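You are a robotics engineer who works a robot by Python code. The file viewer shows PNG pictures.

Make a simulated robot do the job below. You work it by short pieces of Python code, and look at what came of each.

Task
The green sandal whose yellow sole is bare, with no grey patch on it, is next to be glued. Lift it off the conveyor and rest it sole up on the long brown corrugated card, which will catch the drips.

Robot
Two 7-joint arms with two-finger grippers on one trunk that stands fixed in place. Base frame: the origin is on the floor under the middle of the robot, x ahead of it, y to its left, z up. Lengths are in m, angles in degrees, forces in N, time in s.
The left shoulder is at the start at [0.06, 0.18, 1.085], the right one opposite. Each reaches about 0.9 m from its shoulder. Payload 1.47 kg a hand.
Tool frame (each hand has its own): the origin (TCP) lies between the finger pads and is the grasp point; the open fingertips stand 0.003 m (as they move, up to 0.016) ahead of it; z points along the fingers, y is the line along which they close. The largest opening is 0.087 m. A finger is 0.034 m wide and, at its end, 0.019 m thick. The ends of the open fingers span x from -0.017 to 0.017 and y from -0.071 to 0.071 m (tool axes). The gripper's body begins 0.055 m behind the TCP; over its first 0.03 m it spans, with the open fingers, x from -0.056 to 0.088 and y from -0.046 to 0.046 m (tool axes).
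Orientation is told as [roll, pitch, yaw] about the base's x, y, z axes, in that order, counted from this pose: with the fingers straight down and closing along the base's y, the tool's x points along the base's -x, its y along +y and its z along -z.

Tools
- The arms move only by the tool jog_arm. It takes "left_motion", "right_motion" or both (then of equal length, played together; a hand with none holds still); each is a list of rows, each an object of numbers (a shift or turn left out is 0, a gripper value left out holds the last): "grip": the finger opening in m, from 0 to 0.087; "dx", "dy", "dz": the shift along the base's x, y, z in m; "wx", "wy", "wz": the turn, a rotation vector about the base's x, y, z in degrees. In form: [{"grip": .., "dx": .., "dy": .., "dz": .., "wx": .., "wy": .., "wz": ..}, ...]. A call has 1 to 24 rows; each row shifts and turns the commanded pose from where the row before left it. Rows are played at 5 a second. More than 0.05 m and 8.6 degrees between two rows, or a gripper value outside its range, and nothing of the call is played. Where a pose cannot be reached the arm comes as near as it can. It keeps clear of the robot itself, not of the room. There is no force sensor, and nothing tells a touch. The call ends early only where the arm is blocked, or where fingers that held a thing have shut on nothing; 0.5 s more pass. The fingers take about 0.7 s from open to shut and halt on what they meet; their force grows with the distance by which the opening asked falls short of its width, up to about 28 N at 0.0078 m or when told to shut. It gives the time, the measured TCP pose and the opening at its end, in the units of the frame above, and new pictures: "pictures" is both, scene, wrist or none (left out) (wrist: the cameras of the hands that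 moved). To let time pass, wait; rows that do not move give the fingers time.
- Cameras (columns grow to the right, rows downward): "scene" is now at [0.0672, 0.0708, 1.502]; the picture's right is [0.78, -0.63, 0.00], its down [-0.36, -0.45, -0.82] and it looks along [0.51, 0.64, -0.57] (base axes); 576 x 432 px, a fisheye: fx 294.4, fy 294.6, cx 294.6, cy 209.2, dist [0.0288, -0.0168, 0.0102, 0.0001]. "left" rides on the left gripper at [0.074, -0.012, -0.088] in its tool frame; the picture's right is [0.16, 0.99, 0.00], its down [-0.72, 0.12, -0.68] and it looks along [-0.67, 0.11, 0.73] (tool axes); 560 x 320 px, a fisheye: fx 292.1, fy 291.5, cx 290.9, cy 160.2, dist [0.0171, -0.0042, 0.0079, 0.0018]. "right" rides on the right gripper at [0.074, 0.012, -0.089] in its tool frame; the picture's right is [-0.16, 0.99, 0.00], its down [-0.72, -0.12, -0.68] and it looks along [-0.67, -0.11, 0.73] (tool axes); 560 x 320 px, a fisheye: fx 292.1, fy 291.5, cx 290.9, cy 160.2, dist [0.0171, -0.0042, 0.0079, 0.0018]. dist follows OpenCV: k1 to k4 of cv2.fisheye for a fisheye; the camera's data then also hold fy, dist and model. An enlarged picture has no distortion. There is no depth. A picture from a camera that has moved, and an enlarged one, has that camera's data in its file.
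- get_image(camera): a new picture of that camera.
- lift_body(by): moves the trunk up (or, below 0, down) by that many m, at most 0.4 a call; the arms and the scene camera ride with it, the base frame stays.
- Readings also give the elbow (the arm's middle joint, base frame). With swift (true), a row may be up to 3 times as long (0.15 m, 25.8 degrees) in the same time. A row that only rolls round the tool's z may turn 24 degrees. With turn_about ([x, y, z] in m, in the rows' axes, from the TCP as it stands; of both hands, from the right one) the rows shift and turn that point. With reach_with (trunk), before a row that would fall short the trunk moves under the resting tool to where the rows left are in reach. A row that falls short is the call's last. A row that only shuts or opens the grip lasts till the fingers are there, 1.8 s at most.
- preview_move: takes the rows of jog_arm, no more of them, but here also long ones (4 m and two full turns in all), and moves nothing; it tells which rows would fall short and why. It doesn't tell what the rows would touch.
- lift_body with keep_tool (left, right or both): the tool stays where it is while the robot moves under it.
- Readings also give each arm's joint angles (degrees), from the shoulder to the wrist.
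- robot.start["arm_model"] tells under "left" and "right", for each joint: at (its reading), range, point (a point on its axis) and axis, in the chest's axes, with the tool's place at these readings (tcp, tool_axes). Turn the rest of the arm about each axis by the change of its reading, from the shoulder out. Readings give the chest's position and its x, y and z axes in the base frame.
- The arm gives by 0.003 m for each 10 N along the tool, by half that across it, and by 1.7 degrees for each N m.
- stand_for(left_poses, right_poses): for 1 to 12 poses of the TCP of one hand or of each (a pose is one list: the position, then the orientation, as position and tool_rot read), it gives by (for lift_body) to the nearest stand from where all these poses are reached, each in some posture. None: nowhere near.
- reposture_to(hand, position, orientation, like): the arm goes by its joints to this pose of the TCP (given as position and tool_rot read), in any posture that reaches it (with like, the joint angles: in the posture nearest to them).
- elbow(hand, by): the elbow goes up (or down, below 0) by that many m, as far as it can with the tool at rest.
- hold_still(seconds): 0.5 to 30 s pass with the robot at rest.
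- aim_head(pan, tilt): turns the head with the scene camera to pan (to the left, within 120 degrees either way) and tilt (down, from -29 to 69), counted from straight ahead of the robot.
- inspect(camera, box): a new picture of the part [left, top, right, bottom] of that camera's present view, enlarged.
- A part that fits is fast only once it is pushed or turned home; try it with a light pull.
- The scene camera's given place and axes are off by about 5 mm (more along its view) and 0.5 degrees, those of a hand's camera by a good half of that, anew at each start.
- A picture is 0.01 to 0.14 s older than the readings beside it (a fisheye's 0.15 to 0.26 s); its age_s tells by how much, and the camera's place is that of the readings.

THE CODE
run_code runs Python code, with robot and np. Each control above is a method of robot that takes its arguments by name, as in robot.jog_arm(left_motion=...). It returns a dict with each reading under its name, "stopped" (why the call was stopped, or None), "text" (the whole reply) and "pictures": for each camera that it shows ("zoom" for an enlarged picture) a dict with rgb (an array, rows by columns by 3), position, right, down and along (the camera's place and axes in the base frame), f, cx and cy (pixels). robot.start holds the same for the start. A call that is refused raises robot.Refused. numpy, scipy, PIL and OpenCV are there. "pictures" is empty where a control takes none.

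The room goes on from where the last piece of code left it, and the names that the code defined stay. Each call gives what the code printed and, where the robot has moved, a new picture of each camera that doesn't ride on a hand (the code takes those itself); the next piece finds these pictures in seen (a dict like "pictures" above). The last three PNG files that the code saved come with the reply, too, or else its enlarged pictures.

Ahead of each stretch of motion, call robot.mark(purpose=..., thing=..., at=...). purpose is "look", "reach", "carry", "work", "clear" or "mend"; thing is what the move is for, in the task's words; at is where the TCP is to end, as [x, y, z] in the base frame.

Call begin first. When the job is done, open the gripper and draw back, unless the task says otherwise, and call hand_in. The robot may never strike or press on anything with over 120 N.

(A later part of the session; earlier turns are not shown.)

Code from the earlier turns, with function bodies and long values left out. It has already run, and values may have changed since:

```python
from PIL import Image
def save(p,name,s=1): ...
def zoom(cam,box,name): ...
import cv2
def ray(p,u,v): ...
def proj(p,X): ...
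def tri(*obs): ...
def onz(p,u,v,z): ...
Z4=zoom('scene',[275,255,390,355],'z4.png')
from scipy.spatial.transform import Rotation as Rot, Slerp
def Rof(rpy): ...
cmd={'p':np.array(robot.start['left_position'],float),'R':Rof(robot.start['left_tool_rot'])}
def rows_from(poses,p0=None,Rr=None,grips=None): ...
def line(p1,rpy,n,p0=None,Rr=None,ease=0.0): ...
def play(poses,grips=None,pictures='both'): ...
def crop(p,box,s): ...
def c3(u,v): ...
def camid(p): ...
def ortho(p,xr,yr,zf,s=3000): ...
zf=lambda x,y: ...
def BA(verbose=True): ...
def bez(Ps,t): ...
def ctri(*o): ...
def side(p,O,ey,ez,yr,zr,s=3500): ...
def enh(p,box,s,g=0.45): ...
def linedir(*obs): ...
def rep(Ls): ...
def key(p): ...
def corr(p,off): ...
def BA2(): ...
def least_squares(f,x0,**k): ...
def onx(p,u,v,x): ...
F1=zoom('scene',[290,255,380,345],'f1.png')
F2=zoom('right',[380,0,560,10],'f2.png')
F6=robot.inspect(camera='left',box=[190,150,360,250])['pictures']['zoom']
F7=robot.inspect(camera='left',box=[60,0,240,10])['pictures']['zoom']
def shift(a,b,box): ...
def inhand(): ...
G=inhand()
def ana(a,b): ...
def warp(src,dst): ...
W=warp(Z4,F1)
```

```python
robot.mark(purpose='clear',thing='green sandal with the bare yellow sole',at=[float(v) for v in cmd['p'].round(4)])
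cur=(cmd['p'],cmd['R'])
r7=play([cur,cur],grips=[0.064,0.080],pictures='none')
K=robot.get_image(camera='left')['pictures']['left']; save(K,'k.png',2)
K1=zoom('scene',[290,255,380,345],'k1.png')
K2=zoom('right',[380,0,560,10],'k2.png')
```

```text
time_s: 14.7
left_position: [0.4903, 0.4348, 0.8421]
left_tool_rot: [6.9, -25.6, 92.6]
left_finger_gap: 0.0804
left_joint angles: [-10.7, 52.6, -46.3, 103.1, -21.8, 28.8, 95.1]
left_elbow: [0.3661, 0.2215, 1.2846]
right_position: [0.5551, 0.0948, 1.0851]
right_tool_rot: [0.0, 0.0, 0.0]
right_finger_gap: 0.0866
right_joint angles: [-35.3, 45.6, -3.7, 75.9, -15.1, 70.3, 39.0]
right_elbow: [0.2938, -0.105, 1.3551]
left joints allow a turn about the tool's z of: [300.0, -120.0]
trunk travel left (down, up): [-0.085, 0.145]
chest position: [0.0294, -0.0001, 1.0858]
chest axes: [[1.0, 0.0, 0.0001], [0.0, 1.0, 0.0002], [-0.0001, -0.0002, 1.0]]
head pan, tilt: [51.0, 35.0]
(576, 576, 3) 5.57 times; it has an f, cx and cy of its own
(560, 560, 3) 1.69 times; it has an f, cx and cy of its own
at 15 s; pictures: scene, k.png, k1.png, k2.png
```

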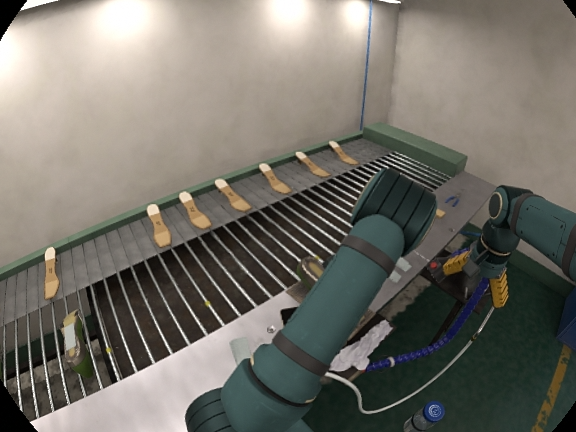

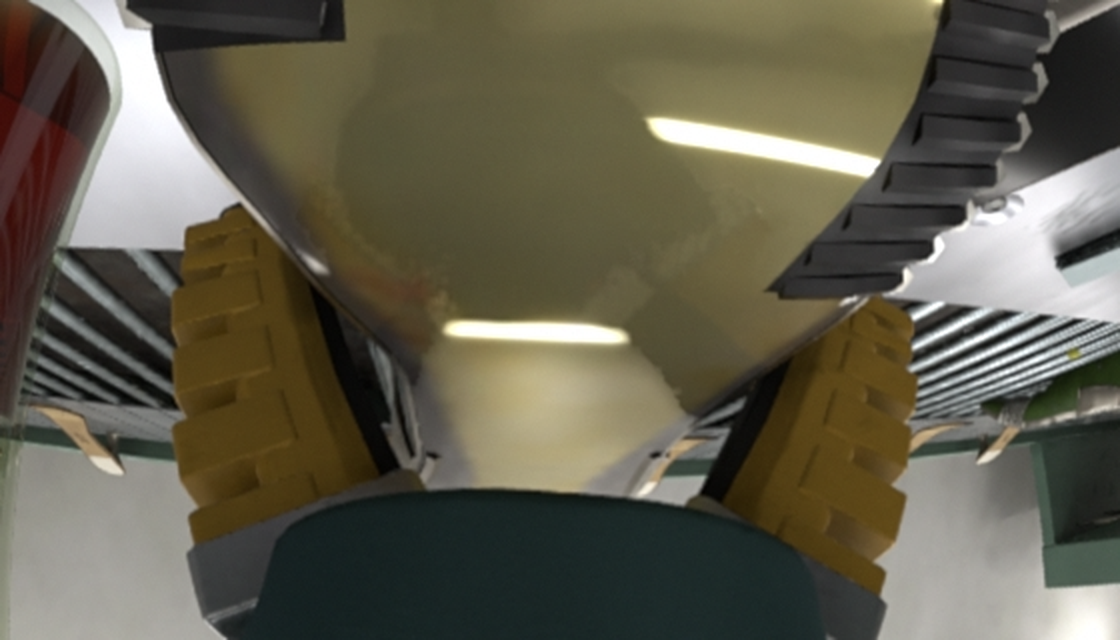

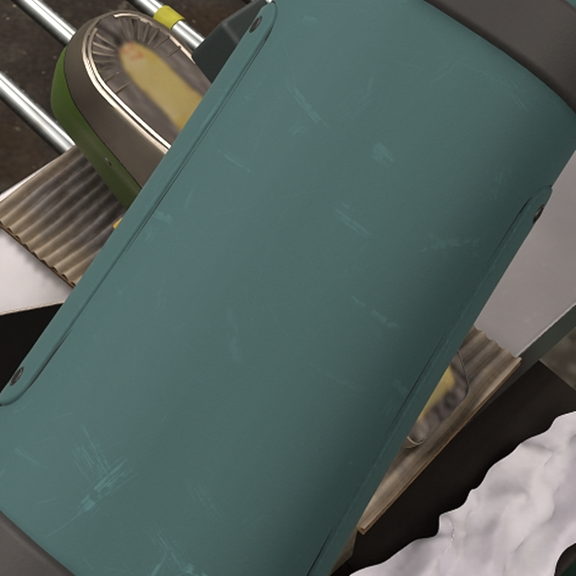

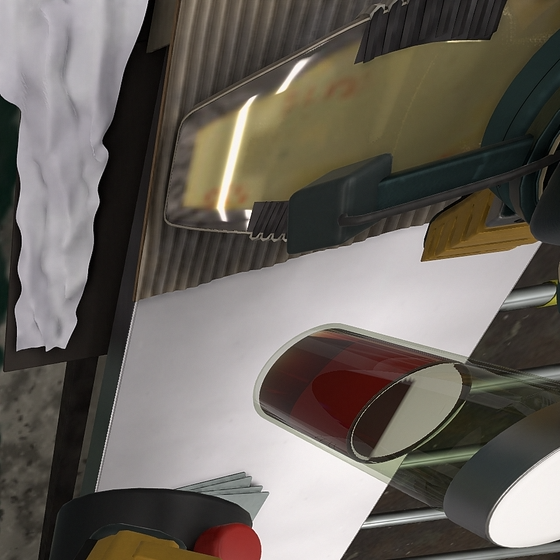

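```python
p0=cmd['p'].copy(); end=np.array([0.41,0.48,1.04])
p1=p0+[0.003,-0.008,0.055]
ps=[(p0+(p1-p0)*s,cmd['R']) for s in (0.15,0.5,1.0)]
ts=[0.15,0.33,0.52,0.71,0.88,1.0]
sl=Slerp([0,1],Rot.concatenate([cmd['R'],Rof([0,-12,92])]))
ps+=[(bez([p1,p1+[0.003,-0.008,0.1],end],t),sl(t)) for t in ts]
pv=robot.preview_move(left_motion=rows_from(ps)); print(pv['text'])
if 'every row is in reach' in pv['text']:
    robot.mark(purpose='clear',thing='green sandal with the bare yellow sole',at=end.tolist())
    r8=play(ps,grips=[0.087]+[None]*8,pictures='none')
    N1=zoom('scene',[270,220,400,355],'n1.png')
    N2=zoom('right',[380,0,560,10],'n2.png')
```

```text
every row is in reach
time_s: 17.0
left_position: [0.4082, 0.4813, 1.0426]
left_tool_rot: [-0.1, -11.9, 92.0]
left_finger_gap: 0.0872
left_joint angles: [-14.6, 11.8, -49.7, 110.7, -24.7, 46.3, 73.8]
left_elbow: [0.1614, 0.3034, 1.4137]
right_position: [0.5554, 0.095, 1.0848]
right_tool_rot: [0.0, 0.0, 0.0]
right_finger_gap: 0.0866
right_joint angles: [-35.4, 45.5, -3.7, 75.8, -15.0, 70.4, 39.0]
right_elbow: [0.2945, -0.1055, 1.358]
left joints allow a turn about the tool's z of: [250.0, -170.0]
trunk travel left (down, up): [-0.085, 0.145]
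chest position: [0.0302, 0.0005, 1.0846]
chest axes: [[1.0, 0.0001, -0.0004], [-0.0001, 1.0, 0.0002], [0.0004, -0.0002, 1.0]]
head pan, tilt: [51.0, 35.0]
(576, 576, 3) 3.73 times; it has an f, cx and cy of its own
(560, 560, 3) 1.69 times; it has an f, cx and cy of its own
at 17 s; pictures: scene, n1.png, n2.png
```

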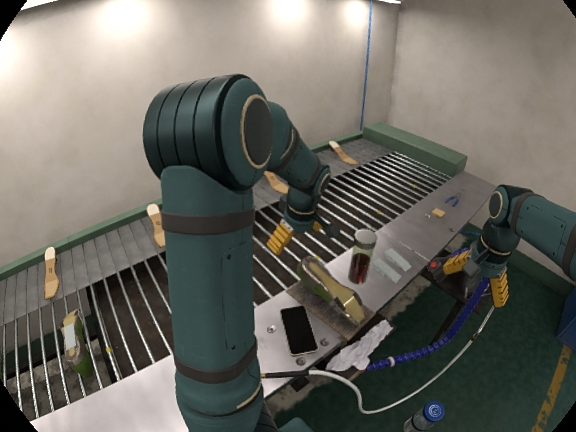

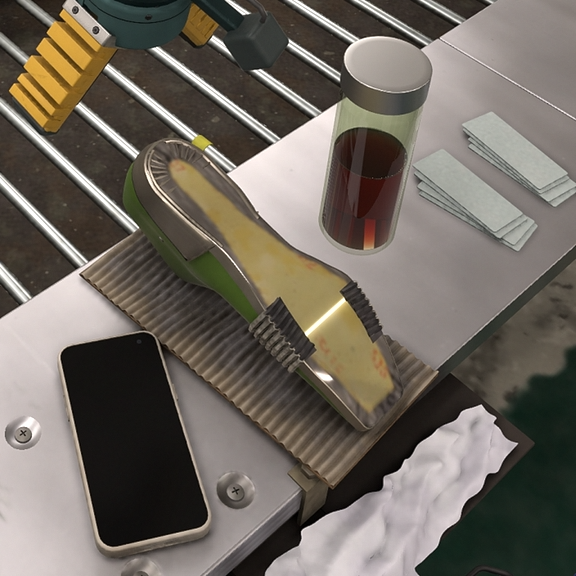

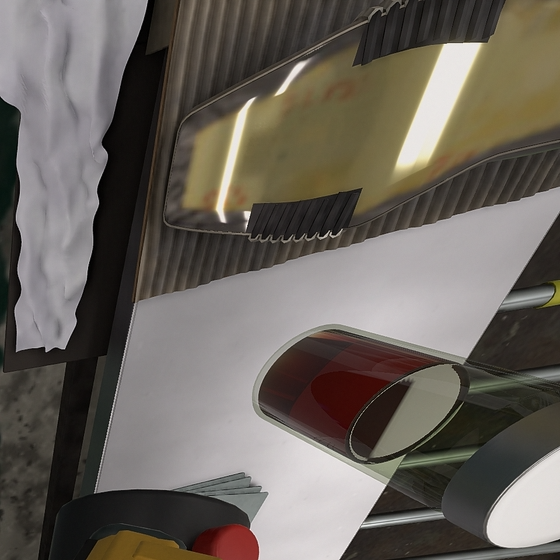

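Request:
hand_in()

```text
Handed in.
```

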